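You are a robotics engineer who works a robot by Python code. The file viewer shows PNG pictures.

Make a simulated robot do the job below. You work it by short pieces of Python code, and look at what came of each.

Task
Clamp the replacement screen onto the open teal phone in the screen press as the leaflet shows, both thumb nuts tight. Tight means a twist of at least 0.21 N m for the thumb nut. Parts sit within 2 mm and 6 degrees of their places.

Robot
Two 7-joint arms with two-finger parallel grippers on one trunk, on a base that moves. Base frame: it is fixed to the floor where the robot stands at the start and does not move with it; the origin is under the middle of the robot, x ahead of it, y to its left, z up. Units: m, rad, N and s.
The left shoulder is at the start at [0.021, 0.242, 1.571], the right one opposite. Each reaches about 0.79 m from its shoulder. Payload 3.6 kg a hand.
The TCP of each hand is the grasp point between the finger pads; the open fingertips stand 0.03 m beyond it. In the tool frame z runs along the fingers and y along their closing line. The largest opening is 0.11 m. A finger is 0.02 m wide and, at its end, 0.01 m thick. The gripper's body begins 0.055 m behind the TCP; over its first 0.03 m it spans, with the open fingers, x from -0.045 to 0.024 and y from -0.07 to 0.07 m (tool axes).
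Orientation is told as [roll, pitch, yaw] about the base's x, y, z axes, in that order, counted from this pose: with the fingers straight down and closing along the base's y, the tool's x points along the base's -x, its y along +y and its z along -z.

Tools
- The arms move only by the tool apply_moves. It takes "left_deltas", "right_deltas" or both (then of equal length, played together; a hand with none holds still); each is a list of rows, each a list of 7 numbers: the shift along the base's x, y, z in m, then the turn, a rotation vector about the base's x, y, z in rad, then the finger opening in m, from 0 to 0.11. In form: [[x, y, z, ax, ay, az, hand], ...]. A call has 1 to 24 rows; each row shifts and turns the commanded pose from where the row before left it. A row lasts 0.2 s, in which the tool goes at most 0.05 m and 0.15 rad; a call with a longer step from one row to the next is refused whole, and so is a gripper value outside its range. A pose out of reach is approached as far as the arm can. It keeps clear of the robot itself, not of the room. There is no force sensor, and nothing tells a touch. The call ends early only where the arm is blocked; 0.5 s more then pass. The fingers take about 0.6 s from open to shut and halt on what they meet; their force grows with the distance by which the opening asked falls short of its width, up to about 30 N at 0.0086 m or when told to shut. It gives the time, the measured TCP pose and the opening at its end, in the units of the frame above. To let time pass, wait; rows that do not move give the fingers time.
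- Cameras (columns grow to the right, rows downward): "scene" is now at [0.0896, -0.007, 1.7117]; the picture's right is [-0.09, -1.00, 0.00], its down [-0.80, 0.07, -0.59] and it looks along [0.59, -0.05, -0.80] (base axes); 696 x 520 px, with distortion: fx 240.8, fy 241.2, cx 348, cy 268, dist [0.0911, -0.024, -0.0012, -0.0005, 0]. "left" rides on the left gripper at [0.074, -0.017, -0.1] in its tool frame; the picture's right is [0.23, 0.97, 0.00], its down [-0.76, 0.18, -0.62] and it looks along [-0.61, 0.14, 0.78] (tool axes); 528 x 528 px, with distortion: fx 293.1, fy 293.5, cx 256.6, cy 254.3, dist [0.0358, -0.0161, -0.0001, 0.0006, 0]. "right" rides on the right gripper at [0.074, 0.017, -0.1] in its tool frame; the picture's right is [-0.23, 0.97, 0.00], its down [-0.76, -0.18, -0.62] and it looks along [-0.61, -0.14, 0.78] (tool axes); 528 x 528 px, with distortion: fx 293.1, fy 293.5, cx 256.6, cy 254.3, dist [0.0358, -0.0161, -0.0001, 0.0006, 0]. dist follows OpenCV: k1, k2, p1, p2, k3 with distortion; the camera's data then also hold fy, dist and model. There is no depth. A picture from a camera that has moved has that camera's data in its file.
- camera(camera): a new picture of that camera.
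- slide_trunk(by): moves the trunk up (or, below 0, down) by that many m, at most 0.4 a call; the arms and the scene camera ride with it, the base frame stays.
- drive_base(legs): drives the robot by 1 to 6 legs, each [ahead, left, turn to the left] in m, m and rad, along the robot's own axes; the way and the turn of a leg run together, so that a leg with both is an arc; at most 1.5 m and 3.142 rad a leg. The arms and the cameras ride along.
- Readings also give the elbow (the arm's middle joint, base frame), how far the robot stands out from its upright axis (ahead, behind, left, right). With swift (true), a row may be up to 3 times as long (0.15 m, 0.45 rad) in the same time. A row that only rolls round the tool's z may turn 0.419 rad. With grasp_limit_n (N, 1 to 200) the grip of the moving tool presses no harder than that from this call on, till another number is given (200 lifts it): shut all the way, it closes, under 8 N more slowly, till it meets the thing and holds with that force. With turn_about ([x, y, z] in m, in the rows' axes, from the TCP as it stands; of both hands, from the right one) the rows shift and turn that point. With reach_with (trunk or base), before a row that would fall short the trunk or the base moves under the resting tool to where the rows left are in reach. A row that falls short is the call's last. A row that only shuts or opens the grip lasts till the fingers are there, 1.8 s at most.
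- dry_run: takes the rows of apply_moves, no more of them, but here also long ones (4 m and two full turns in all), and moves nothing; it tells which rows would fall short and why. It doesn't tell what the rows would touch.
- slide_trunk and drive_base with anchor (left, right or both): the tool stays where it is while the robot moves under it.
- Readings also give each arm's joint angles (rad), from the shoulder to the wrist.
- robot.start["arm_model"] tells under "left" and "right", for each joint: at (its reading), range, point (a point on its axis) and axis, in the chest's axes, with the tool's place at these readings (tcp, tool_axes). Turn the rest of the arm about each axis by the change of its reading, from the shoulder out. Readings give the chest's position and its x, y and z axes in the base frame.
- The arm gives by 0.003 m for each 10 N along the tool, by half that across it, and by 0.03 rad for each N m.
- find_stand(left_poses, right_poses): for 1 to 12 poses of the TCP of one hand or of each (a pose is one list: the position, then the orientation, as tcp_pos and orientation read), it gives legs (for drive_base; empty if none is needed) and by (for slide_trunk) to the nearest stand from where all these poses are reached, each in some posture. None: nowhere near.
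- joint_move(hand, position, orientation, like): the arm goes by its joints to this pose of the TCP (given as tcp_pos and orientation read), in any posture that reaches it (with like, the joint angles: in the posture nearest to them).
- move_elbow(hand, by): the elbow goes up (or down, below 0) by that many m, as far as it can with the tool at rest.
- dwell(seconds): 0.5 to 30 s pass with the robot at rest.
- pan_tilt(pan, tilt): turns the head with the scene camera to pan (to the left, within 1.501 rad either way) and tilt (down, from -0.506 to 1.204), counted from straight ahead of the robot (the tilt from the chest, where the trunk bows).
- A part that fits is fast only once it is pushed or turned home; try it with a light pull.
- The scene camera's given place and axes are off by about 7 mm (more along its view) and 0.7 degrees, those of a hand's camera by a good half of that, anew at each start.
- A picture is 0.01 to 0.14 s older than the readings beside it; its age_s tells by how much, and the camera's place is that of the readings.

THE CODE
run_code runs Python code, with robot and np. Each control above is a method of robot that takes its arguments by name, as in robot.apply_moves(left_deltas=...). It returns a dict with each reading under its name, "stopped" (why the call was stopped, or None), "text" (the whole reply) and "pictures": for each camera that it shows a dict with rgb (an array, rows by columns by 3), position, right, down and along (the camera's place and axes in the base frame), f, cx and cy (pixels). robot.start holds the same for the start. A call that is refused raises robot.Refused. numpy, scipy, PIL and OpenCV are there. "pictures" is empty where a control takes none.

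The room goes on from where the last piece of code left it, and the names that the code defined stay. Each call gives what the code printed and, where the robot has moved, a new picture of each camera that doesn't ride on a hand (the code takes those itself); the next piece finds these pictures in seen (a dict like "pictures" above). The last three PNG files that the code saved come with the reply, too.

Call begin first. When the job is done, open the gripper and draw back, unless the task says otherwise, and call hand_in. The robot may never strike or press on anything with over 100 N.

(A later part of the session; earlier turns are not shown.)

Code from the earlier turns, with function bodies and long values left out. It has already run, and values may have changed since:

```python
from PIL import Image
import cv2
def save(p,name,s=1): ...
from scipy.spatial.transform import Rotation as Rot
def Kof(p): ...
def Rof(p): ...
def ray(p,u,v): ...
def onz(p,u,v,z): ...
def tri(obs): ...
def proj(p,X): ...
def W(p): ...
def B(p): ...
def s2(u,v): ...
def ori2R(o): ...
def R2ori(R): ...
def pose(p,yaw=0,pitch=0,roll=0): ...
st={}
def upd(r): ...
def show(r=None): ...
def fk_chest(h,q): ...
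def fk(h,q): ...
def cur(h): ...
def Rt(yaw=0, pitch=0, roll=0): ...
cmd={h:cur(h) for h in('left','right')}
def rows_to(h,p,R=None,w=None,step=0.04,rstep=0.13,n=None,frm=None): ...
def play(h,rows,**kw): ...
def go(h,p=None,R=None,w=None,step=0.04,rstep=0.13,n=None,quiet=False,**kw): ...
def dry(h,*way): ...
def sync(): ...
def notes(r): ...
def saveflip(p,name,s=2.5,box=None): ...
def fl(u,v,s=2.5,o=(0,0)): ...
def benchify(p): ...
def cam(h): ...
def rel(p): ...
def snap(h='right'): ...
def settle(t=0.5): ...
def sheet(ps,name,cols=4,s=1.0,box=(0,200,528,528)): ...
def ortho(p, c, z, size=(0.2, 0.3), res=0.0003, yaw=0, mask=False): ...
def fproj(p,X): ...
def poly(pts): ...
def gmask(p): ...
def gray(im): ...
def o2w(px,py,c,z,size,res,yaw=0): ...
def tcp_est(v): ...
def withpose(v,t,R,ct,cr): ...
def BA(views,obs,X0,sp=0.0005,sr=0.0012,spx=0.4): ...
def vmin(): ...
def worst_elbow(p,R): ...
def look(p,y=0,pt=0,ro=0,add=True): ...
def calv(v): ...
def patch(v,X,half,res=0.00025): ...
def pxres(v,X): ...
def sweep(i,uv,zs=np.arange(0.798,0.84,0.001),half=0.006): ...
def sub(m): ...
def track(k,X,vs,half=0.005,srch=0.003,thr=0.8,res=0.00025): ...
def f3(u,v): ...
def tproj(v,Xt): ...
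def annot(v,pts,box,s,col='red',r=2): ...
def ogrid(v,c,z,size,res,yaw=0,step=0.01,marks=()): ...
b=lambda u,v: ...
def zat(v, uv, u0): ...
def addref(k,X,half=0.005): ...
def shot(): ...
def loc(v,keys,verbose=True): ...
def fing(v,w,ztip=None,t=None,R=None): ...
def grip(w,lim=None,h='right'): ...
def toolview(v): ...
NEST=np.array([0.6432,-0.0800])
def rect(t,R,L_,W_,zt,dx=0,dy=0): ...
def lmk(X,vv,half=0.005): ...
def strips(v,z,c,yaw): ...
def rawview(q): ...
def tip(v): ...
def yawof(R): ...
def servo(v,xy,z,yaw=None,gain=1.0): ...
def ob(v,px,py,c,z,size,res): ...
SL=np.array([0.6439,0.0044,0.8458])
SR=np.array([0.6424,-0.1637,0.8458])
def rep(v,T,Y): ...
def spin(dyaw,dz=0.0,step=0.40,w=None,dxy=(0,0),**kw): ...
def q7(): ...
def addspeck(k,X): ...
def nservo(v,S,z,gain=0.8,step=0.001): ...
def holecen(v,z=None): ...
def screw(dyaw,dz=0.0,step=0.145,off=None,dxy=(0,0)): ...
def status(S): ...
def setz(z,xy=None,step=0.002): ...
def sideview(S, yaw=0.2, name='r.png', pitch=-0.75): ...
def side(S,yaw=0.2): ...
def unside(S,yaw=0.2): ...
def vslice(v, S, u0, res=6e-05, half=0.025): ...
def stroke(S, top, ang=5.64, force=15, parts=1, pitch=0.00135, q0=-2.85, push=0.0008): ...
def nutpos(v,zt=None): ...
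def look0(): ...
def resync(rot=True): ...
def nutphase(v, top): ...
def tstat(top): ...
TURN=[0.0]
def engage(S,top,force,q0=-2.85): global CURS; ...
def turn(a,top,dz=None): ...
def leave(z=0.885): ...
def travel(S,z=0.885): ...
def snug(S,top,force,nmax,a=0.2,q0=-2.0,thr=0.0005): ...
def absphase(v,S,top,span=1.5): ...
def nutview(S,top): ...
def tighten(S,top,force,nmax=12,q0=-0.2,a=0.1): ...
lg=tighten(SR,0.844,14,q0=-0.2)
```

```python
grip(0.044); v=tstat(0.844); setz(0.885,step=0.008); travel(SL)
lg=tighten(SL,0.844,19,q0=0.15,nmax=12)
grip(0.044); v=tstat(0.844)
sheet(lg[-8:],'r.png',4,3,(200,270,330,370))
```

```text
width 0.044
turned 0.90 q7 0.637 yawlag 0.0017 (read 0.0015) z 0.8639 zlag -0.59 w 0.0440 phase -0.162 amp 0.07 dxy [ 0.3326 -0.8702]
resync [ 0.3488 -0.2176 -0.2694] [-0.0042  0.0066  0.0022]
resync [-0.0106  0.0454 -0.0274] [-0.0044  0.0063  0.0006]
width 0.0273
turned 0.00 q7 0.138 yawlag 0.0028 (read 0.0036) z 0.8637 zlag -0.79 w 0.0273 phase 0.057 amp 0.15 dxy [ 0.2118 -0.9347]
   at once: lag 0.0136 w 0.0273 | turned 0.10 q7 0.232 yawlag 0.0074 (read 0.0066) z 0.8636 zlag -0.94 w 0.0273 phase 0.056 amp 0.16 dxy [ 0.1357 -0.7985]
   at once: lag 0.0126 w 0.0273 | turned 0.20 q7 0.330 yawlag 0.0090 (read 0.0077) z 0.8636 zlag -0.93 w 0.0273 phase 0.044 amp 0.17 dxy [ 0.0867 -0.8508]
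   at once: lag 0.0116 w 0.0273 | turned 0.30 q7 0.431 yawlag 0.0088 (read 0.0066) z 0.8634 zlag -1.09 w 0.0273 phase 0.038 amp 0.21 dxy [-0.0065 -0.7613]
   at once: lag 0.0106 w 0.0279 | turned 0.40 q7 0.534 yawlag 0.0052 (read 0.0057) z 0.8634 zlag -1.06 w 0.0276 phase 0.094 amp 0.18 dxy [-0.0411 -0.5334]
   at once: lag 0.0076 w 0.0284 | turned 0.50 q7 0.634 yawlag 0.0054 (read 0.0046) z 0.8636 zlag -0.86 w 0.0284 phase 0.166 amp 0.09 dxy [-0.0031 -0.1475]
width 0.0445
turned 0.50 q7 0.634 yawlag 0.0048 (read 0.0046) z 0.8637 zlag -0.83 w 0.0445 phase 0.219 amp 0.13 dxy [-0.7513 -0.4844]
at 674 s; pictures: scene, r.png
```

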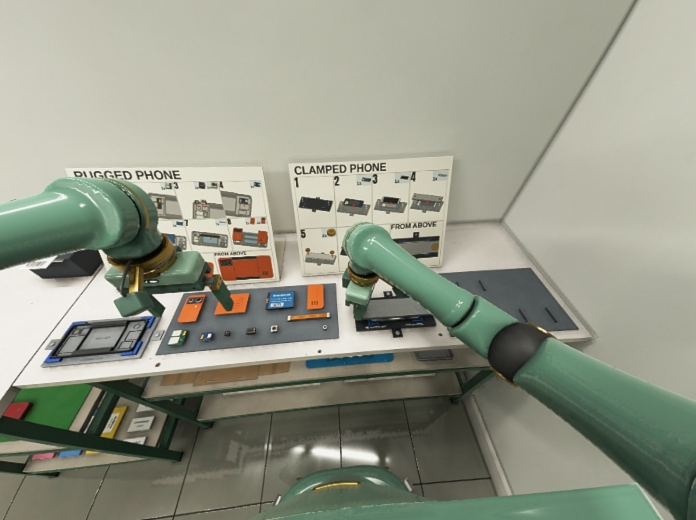

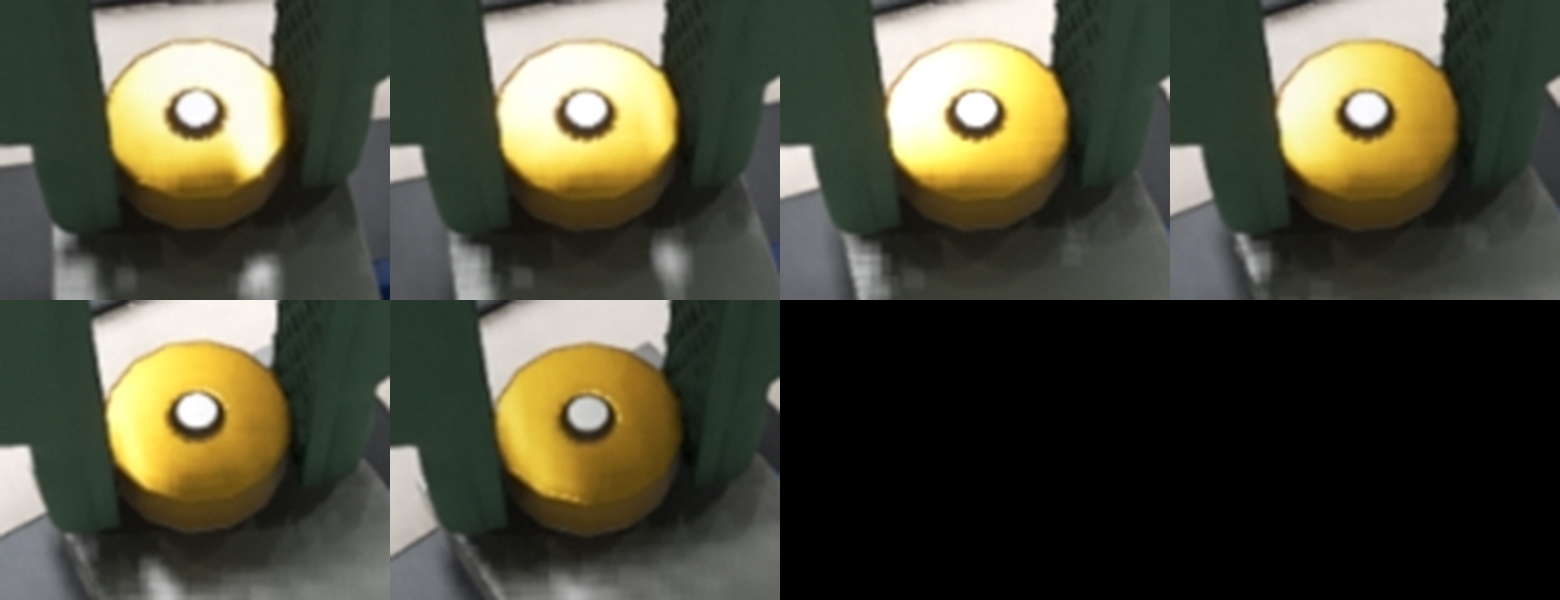

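```python
def audit(n,a=0.004,stop=0.02):
    out=[]
    for i in range(n):
        screw(-a,0,off=np.zeros(2)); v=look0(); l=Rot.from_matrix(v['est'][1]@v['cmd'][1].T).as_rotvec()[2]; out.append((l,v['w']))
        if l>stop: break
    o=np.array(out); print('lag mrad',np.round(o[:,0]*1000,1)); print('w mm',np.round(o[:,1]*1000,1)); return o
# return to the yaw at which the pads lay on the flats
spin(0.22); spin(-0.05)
print('open hand'); oA=audit(14)
grip(0.0,26); v=tstat(0.844)
print('gripped'); oB=audit(22,stop=oA[:,0].mean()+0.016); v=tstat(0.844)
```

```text
open hand
lag mrad [8.4 3.8 7.9 2.7 6.9 2.1 6.1 1.2 5.4 0.8 4.8 0.3 4.4 8.4]
w mm [44.5 44.5 44.5 44.5 44.5 44.5 44.5 44.5 44.5 44.5 44.5 44.5 44.5 44.5]
width 0.0274
turned 0.50 q7 0.518 yawlag 0.0071 (read 0.0056) z 0.8639 zlag -0.63 w 0.0274 phase 0.054 amp 0.19 dxy [ 0.0749 -0.5024]
gripped
lag mrad [ 8.  10.2 10.8  9.9 10.   9.4  9.9 10.   9.3 12.  13.   9.5 10.8  8.8 10.  12.1 10.4 11.7 11.9 10.8 11.4  9.7]
w mm [27.4 27.4 27.4 27.4 27.4 27.4 27.4 27.4 27.4 27.4 27.4 27.4 27.4 27.4 27.4 27.4 27.4 27.4 27.4 27.4 27.4 27.4]
turned 0.50 q7 0.611 yawlag 0.0088 (read 0.0076) z 0.8639 zlag -0.58 w 0.0274 phase 0.060 amp 0.16 dxy [ 0.0818 -0.5062]
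at 709 s; pictures: scene
```

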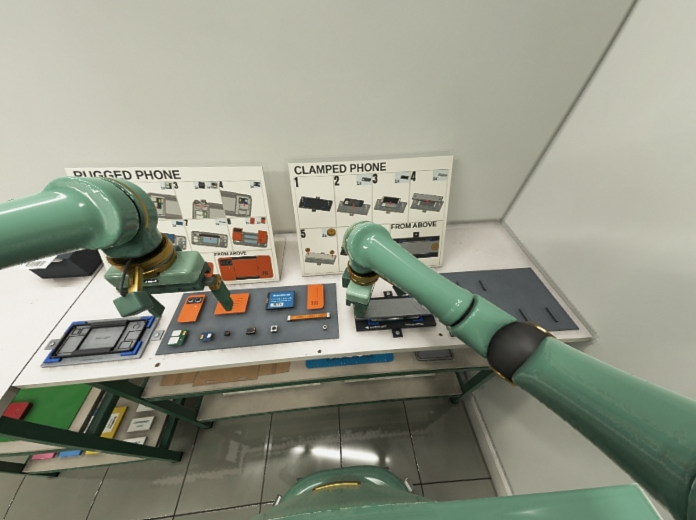

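```python
grip(0.0,30)
def ramp(top,n,a=0.04,stop=0.02):
    out=[]; w0=st['right_gripper_width']
    for i in range(n):
        ok=screw(-a,0,off=np.zeros(2),step=0.02); TURN[0]+=a
        v=look0(); l=Rot.from_matrix(v['est'][1]@v['cmd'][1].T).as_rotvec()[2]; out.append((l,v['w'],nutphase(v,top)[0])); w0=min(w0,v['w'])
        if l>stop or v['w']>w0+0.0007 or not ok: break
    o=np.array(out); print('lag mrad',np.round(o[:,0]*1000,1)); print('w mm',np.round(o[:,1]*1000,1)); print('phase',np.round(o[:,2],2)); return o
oC=ramp(0.844,15); v=tstat(0.844); saveflip(v,'r.png',6,(200,270,330,370))
```

```text
width 0.027
lag mrad [11.6 12.3 12.4 13.1 13.5 14.7  7.7 12.   6.6 12.2  7.  13.8  8.7 15.1 12.5]
w mm [27. 27. 27. 27. 27. 27. 27. 27. 27. 27. 27. 27. 27. 27. 27.]
phase [0.06 0.07 0.09 0.07 0.08 0.08 0.08 0.08 0.06 0.05 0.06 0.07 0.06 0.07 0.07]
turned 1.10 q7 1.204 yawlag 0.0089 (read 0.0076) z 0.8639 zlag -0.62 w 0.0270 phase 0.072 amp 0.15 dxy [-0.1725 -0.3152]
at 727 s; pictures: scene, r.png
```

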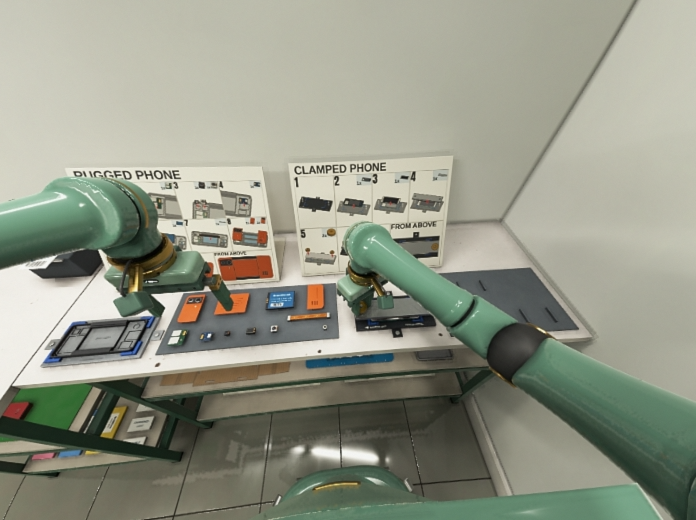

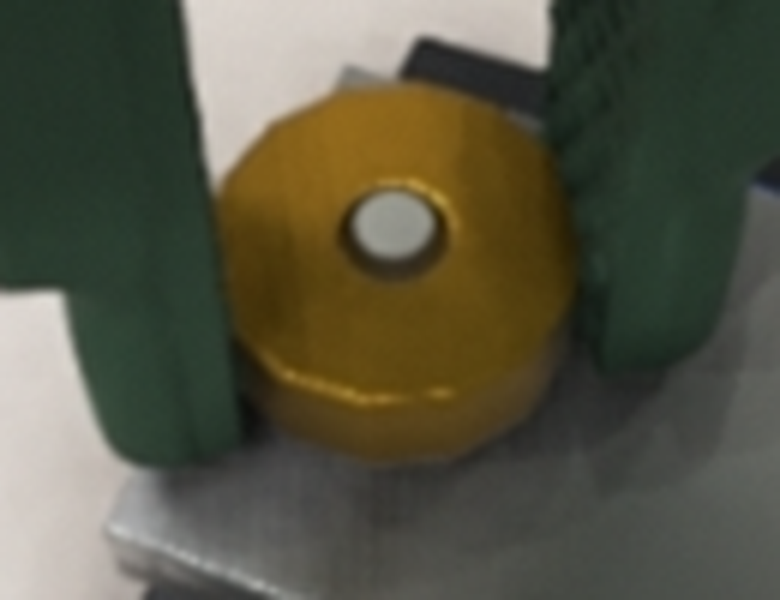

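```python
leave(); travel(SR)
lg=tighten(SR,0.8437,25,q0=0.3,nmax=15)
grip(0.044); v=tstat(0.844)
sheet(lg[-8:],'r.png',4,3,(200,270,330,370))
```

```text
width 0.0439
resync [-1.169  -0.3083 -1.0258] [-0.0023  0.0063  0.0034]
resync [ 0.781  -0.1647 -0.374 ] [-0.0021  0.007  -0.0004]
width 0.0285
turned 0.00 q7 0.234 yawlag -0.0013 (read -0.0013) z 0.8652 zlag 0.95 w 0.0285 phase -0.200 amp 0.02 dxy [ 0.1692 -0.1433]
   at once: lag -0.0033 w 0.0278 | turned 0.10 q7 0.332 yawlag -0.0030 (read -0.0033) z 0.8651 zlag 0.87 w 0.0277 phase -0.020 amp 0.16 dxy [0.322  0.3843]
   at once: lag 0.0067 w 0.0273 | turned 0.20 q7 0.428 yawlag 0.0014 (read -0.0013) z 0.8650 zlag 0.79 w 0.0272 phase 0.059 amp 0.15 dxy [0.4538 0.4496]
   at once: lag 0.0067 w 0.0274 | turned 0.30 q7 0.520 yawlag 0.0045 (read 0.0037) z 0.8649 zlag 0.72 w 0.0272 phase 0.045 amp 0.08 dxy [0.5212 0.5217]
   at once: lag 0.0147 w 0.0274 | turned 0.40 q7 0.614 yawlag 0.0094 (read 0.0087) z 0.8650 zlag 0.75 w 0.0274 phase 0.033 amp 0.14 dxy [0.6043 0.3557]
   at once: lag 0.0087 w 0.0274 | turned 0.50 q7 0.724 yawlag 0.0020 (read 0.0027) z 0.8652 zlag 1.03 w 0.0274 phase 0.064 amp 0.17 dxy [0.4981 0.0278]
   at once: lag 0.0127 w 0.0274 | turned 0.60 q7 0.817 yawlag 0.0069 (read 0.0077) z 0.8655 zlag 1.26 w 0.0274 phase 0.044 amp 0.11 dxy [ 0.3386 -0.0802]
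   at once: lag 0.0157 w 0.0274 | turned 0.70 q7 0.915 yawlag 0.0101 (read 0.0067) z 0.8652 zlag 1.04 w 0.0274 phase 0.050 amp 0.14 dxy [ 0.6128 -0.0102]
   at once: lag 0.0087 w 0.0274 | turned 0.80 q7 1.021 yawlag 0.0051 (read 0.0047) z 0.8650 zlag 0.75 w 0.0274 phase 0.082 amp 0.14 dxy [0.6414 0.098 ]
   at once: lag 0.0137 w 0.0274 | turned 0.90 q7 1.114 yawlag 0.0060 (read 0.0057) z 0.8653 zlag 1.10 w 0.0274 phase 0.050 amp 0.13 dxy [ 0.3733 -0.1159]
   at once: lag 0.0127 w 0.0280 | turned 1.00 q7 1.213 yawlag 0.0078 (read 0.0077) z 0.8648 zlag 0.62 w 0.0279 phase 0.155 amp 0.07 dxy [-0.1708 -0.1594]
   at once: lag 0.0127 w 0.0287 | turned 1.10 q7 1.316 yawlag 0.0073 (read 0.0067) z 0.8646 zlag 0.44 w 0.0286 phase -0.178 amp 0.05 dxy [ 0.1522 -0.0094]
width 0.044
turned 1.10 q7 1.326 yawlag -0.0020 (read -0.0023) z 0.8648 zlag 0.64 w 0.0440 phase -0.192 amp 0.12 dxy [0.1072 0.0787]
at 753 s; pictures: scene, r.png
```

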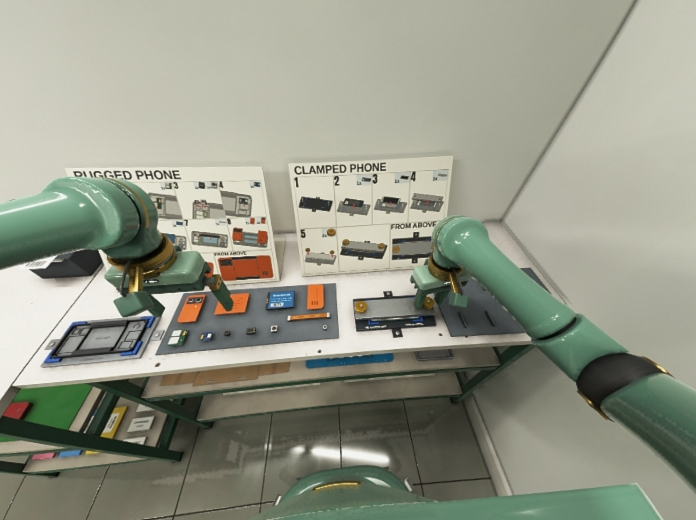

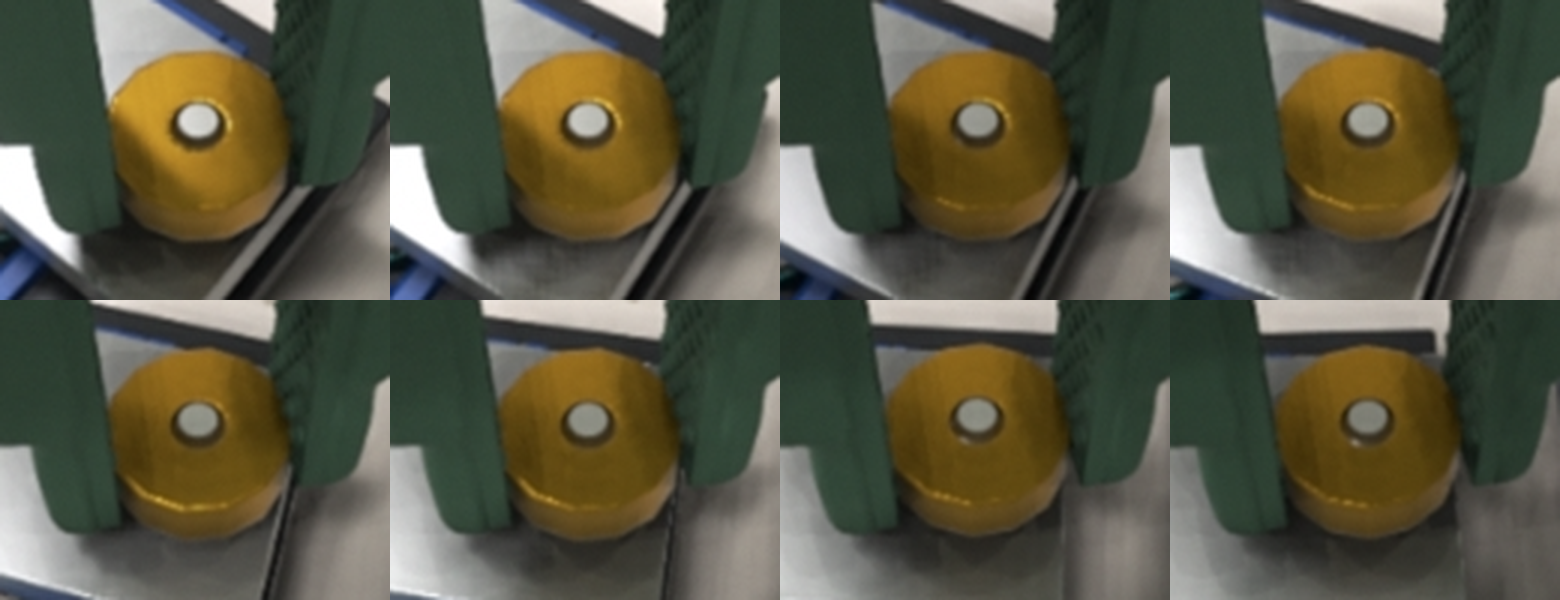

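```python
setz(0.885,step=0.008); travel(SL)
lg=tighten(SL,0.8435,25,q0=0.35,nmax=10)
grip(0.044); v=tstat(0.8435)
sheet(lg[-8:],'r.png',4,3,(200,270,330,370))
```

```text
resync [-0.3263  0.1333  1.3991] [ 0.0035  0.0051 -0.0027]
resync [-0.1549 -0.6251 -0.711 ] [ 0.0021  0.0044 -0.0001]
width 0.0269
turned 0.00 q7 0.349 yawlag 0.0001 (read -0.0015) z 0.8640 zlag 0.05 w 0.0269 phase 0.100 amp 0.11 dxy [0.3353 0.8456]
   at once: lag 0.0155 w 0.0275 | turned 0.10 q7 0.440 yawlag 0.0085 (read 0.0075) z 0.8639 zlag -0.11 w 0.0275 phase 0.144 amp 0.05 dxy [ 0.2243 -0.0421]
   at once: lag 0.0145 w 0.0280 | turned 0.20 q7 0.539 yawlag 0.0089 (read 0.0075) z 0.8638 zlag -0.19 w 0.0280 phase -0.141 amp 0.06 dxy [0.3475 0.3923]
width 0.0441
turned 0.20 q7 0.546 yawlag -0.0002 (read -0.0005) z 0.8635 zlag -0.54 w 0.0441 phase -0.143 amp 0.13 dxy [0.7852 0.4829]
at 768 s; pictures: scene, r.png
```

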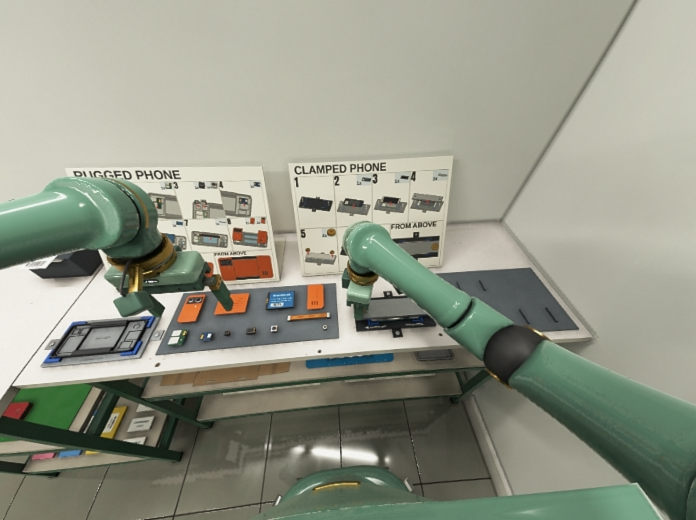

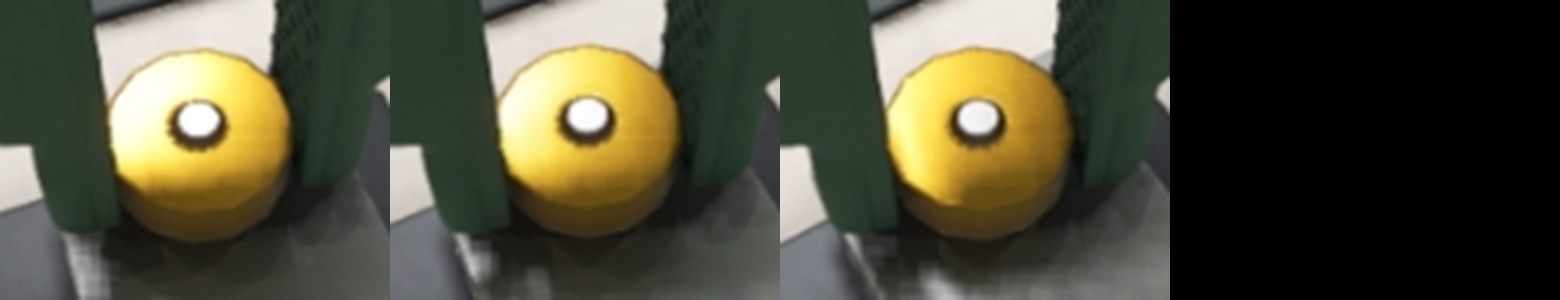

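```python
setz(0.905,step=0.008); spin(0.2-yawof(cmd['right'][1])); resync()
vL=side(SL); unside(SL)
go('right',[0.64,-0.08,0.92],w=0.11,quiet=True)
go('right',[0.65,-0.08,0.95],Rt(0.2,0.15),quiet=True); vT=look0()
go('right',[0.59,-0.085,0.905],Rt(0.2,-0.6),quiet=True); vF=look0()
go('right',[SR[0],SR[1],0.905],Rt(0.2),quiet=True); vR=side(SR); unside(SR)
Image.fromarray(np.hstack([vslice(vL,SL,SL[0]-0.025),vslice(vR,SR,SR[0]-0.025)])).save('r.png')
saveflip(vF,'r2.png',4,(80,300,500,528))
Image.fromarray(ogrid(vT,NEST,0.8175,(0.11,0.23),0.00016)).save('r3.png')
```

```text
resync [ 0.9931  0.1206 -0.3337] [ 0.0029  0.0006 -0.0007]
every row is in reach (np.float64(-0.3834338276362264), np.float64(0.32915409514237615))
right at [ 0.5932 -0.0022  0.88  ] err [-0.6606 -0.5614  0.    ] rot err [-0.     0.     0.006] w 0.1099 elbow [ 0.3756 -0.3091  0.9734] ok True
est [ 0.5923 -0.0015  0.8814] d [-1.5925  0.0909  1.3617] drot [-0.0001 -0.0007  0.0049] w 0.1099 q7 1.653 vmin -0.376
loc n 6 tcp [ 0.5933 -0.0013  0.8803] shift [ 0.9753  0.1823 -1.0274] rms px 0.41
every row is in reach (np.float64(-0.5070157925764514), np.float64(0.3033085736521035))
right at [ 0.5914 -0.1683  0.8796] err [-0.9589  1.4293 -0.4   ] rot err [ 0.0049 -0.001   0.0053] w 0.1099 elbow [ 0.2337 -0.387   1.0012] ok True
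est [ 0.5908 -0.1687  0.8799] d [-1.6451  0.9923 -0.0883] drot [ 0.0046 -0.0012  0.0029] w 0.1099 q7 1.031 vmin -0.466
loc n 7 tcp [ 0.5917 -0.1693  0.8795] shift [ 0.952  -0.5833 -0.4303] rms px 0.34
at 790 s; pictures: scene, r.png, r2.png, r3.png
```

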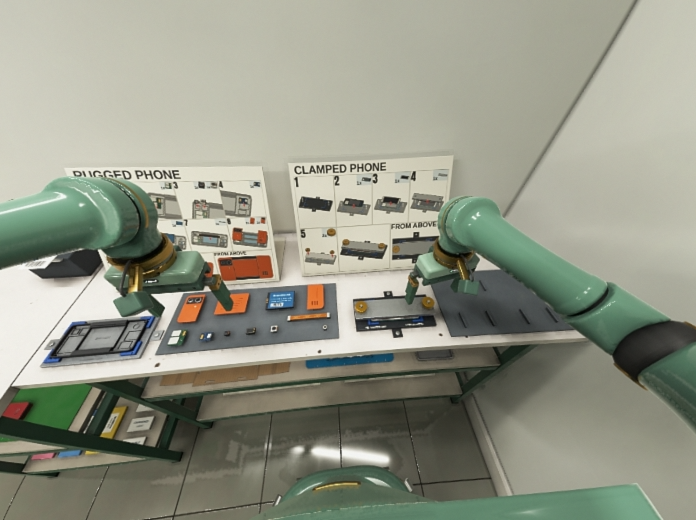

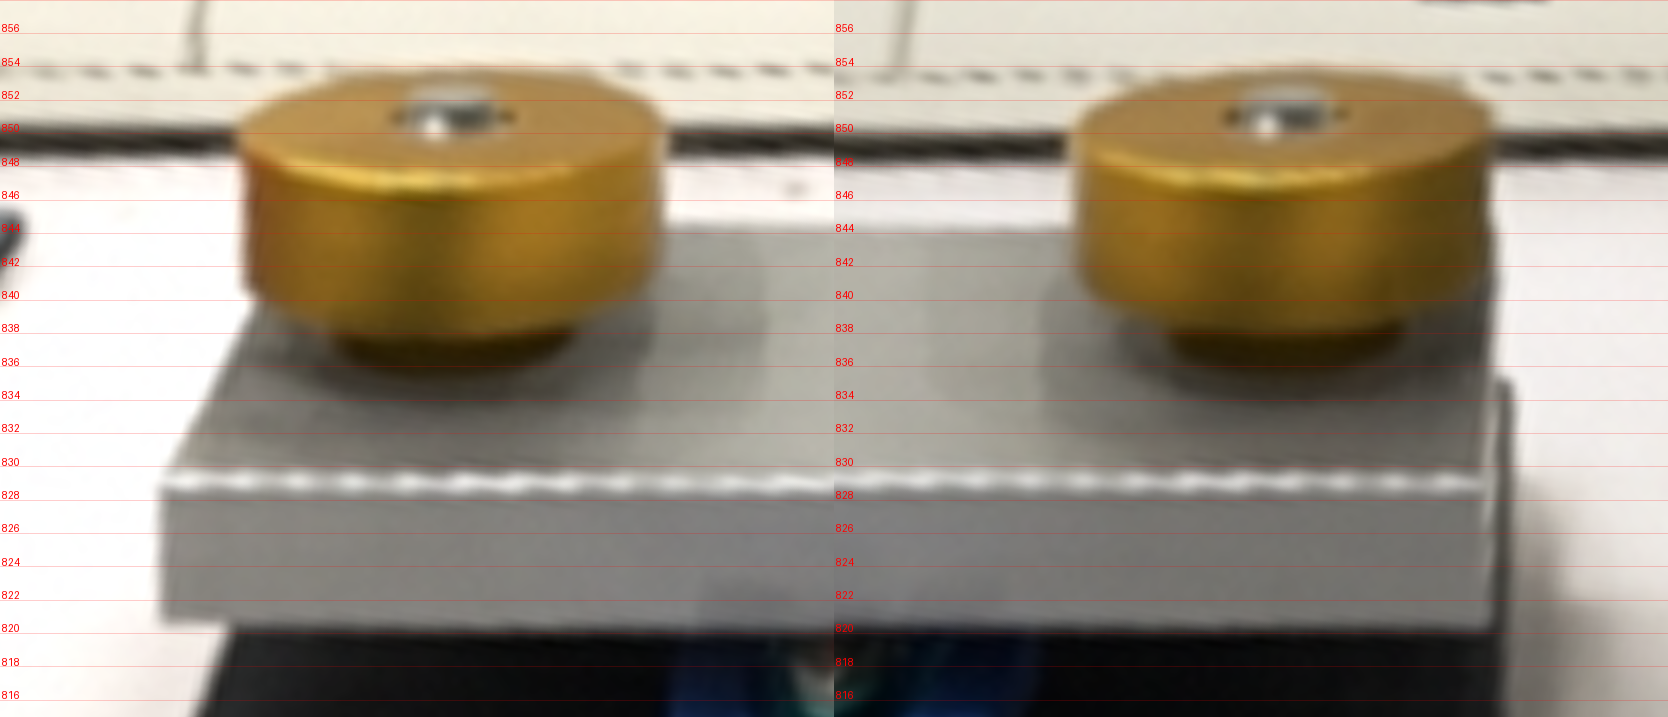

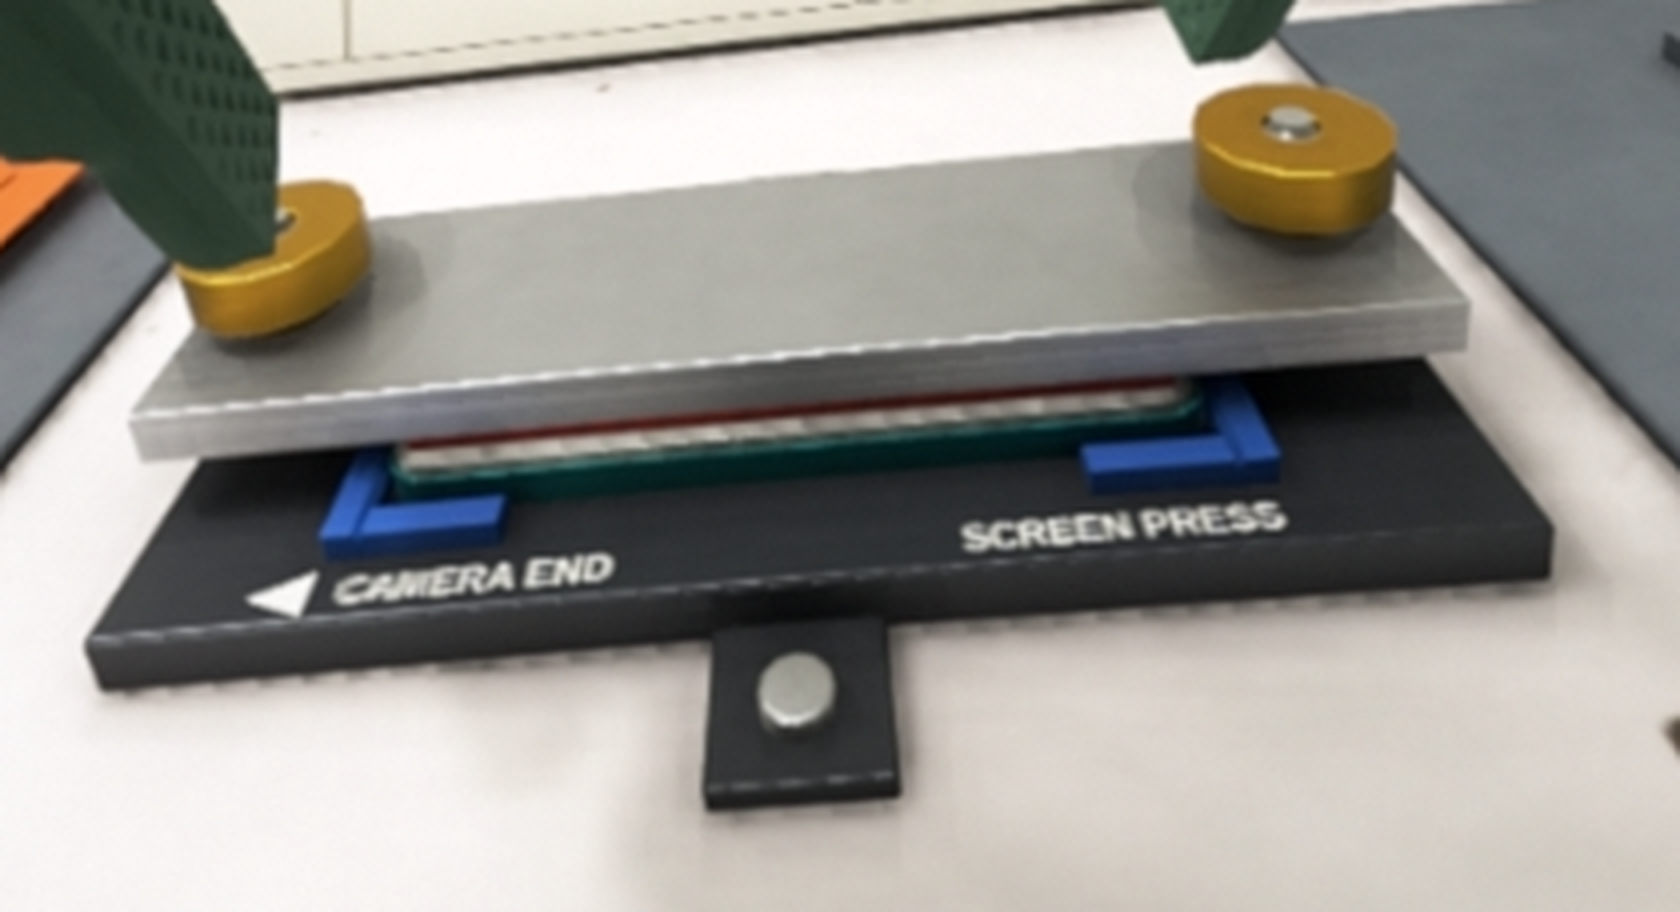

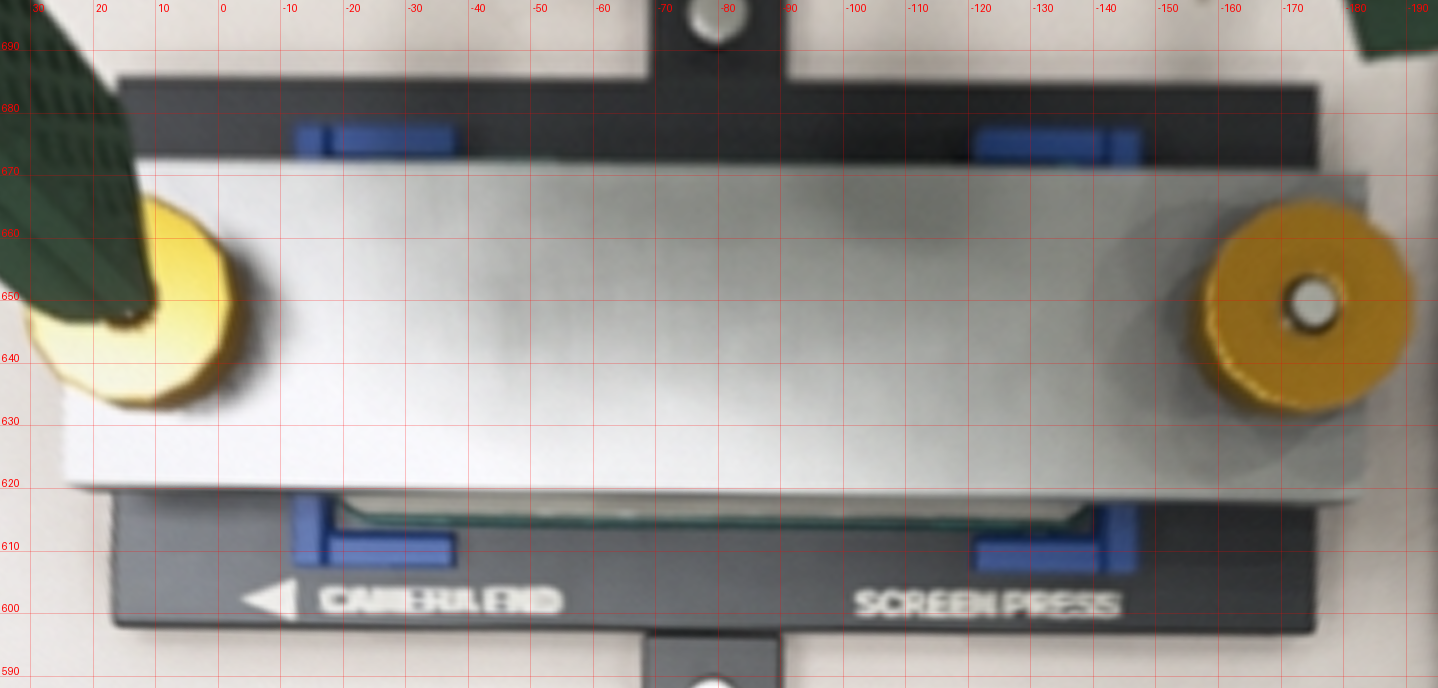

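```python
go('right',[0.62,-0.17,0.98],Rt(0),w=0.11)
go('right',[0.60,-0.22,1.02],Rt(0)); settle(1.0); show(); print(vmin())
S=robot.camera(camera='scene')['pictures']['scene']
Image.fromarray(S['rgb']).crop((20,140,620,400)).resize((1800,780),Image.LANCZOS).save('s.png')
```

```text
right at [ 0.6189 -0.1701  0.9798] err [-1.1081 -0.1317 -0.2   ] rot err [-0.001 -0.002  0.006] w 0.1099 elbow [ 0.4331 -0.3758  1.092 ] ok True
right at [ 0.5993 -0.2194  1.0202] err [-0.6684  0.5693  0.2   ] rot err [0.004 0.    0.008] w 0.1099 elbow [ 0.4044 -0.4177  1.1324] ok True
t 792.9 stopped None
left [0.6016 0.3291 0.9796] ori [ 0.     0.003 -0.002] w 0.1097 elbow [0.4334 0.5683 1.1836] q [1.494, 0.993, -1.501, 2.051, 2.026, -1.864, 1.649]
right [ 0.5995 -0.2197  1.02  ] ori [0.002 0.001 0.006] w 0.1099 elbow [ 0.4044 -0.4177  1.1324] q [1.086, 1.018, -0.855, 2.053, 2.278, -2.382, 1.785]
out [0.476, 0.316, 0.552, 0.572] chest [0.2233 0.0776 1.2217] [-0.336, 0.427] base [0.1414, 0.133, 0.334]
-0.49376870431344105
at 793 s; pictures: scene, s.png
```

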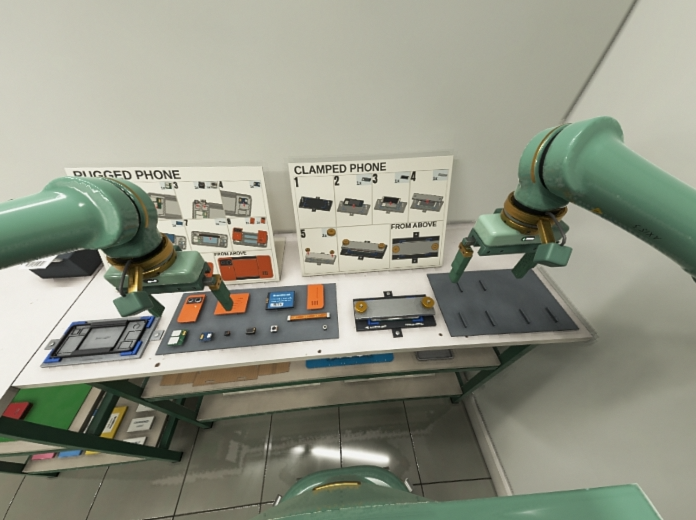

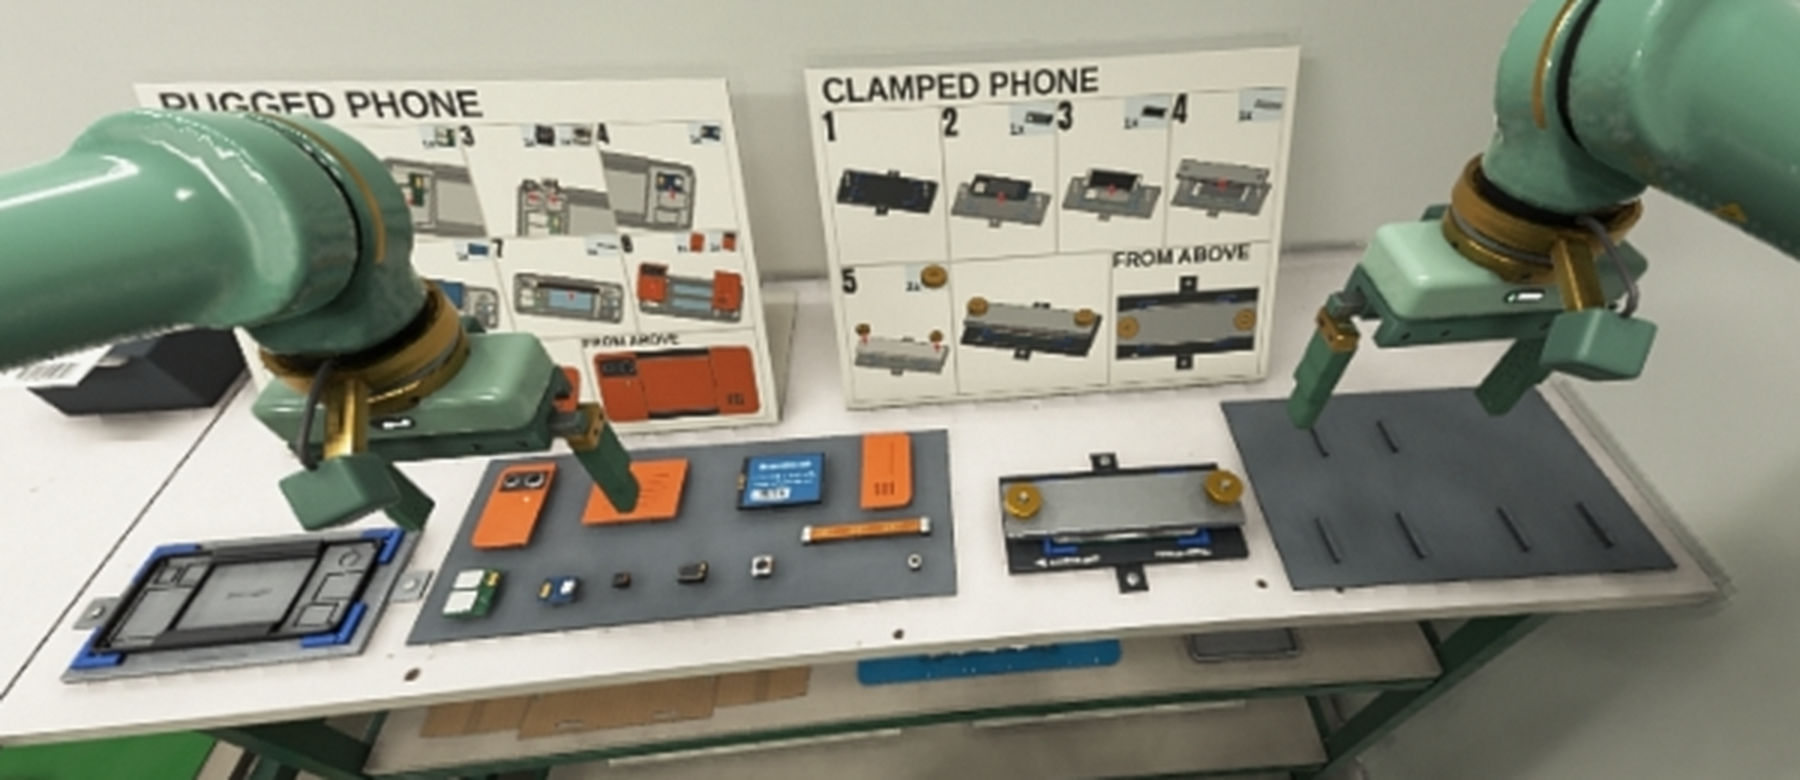

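Request:
hand_in()

```text
Handed in.
```

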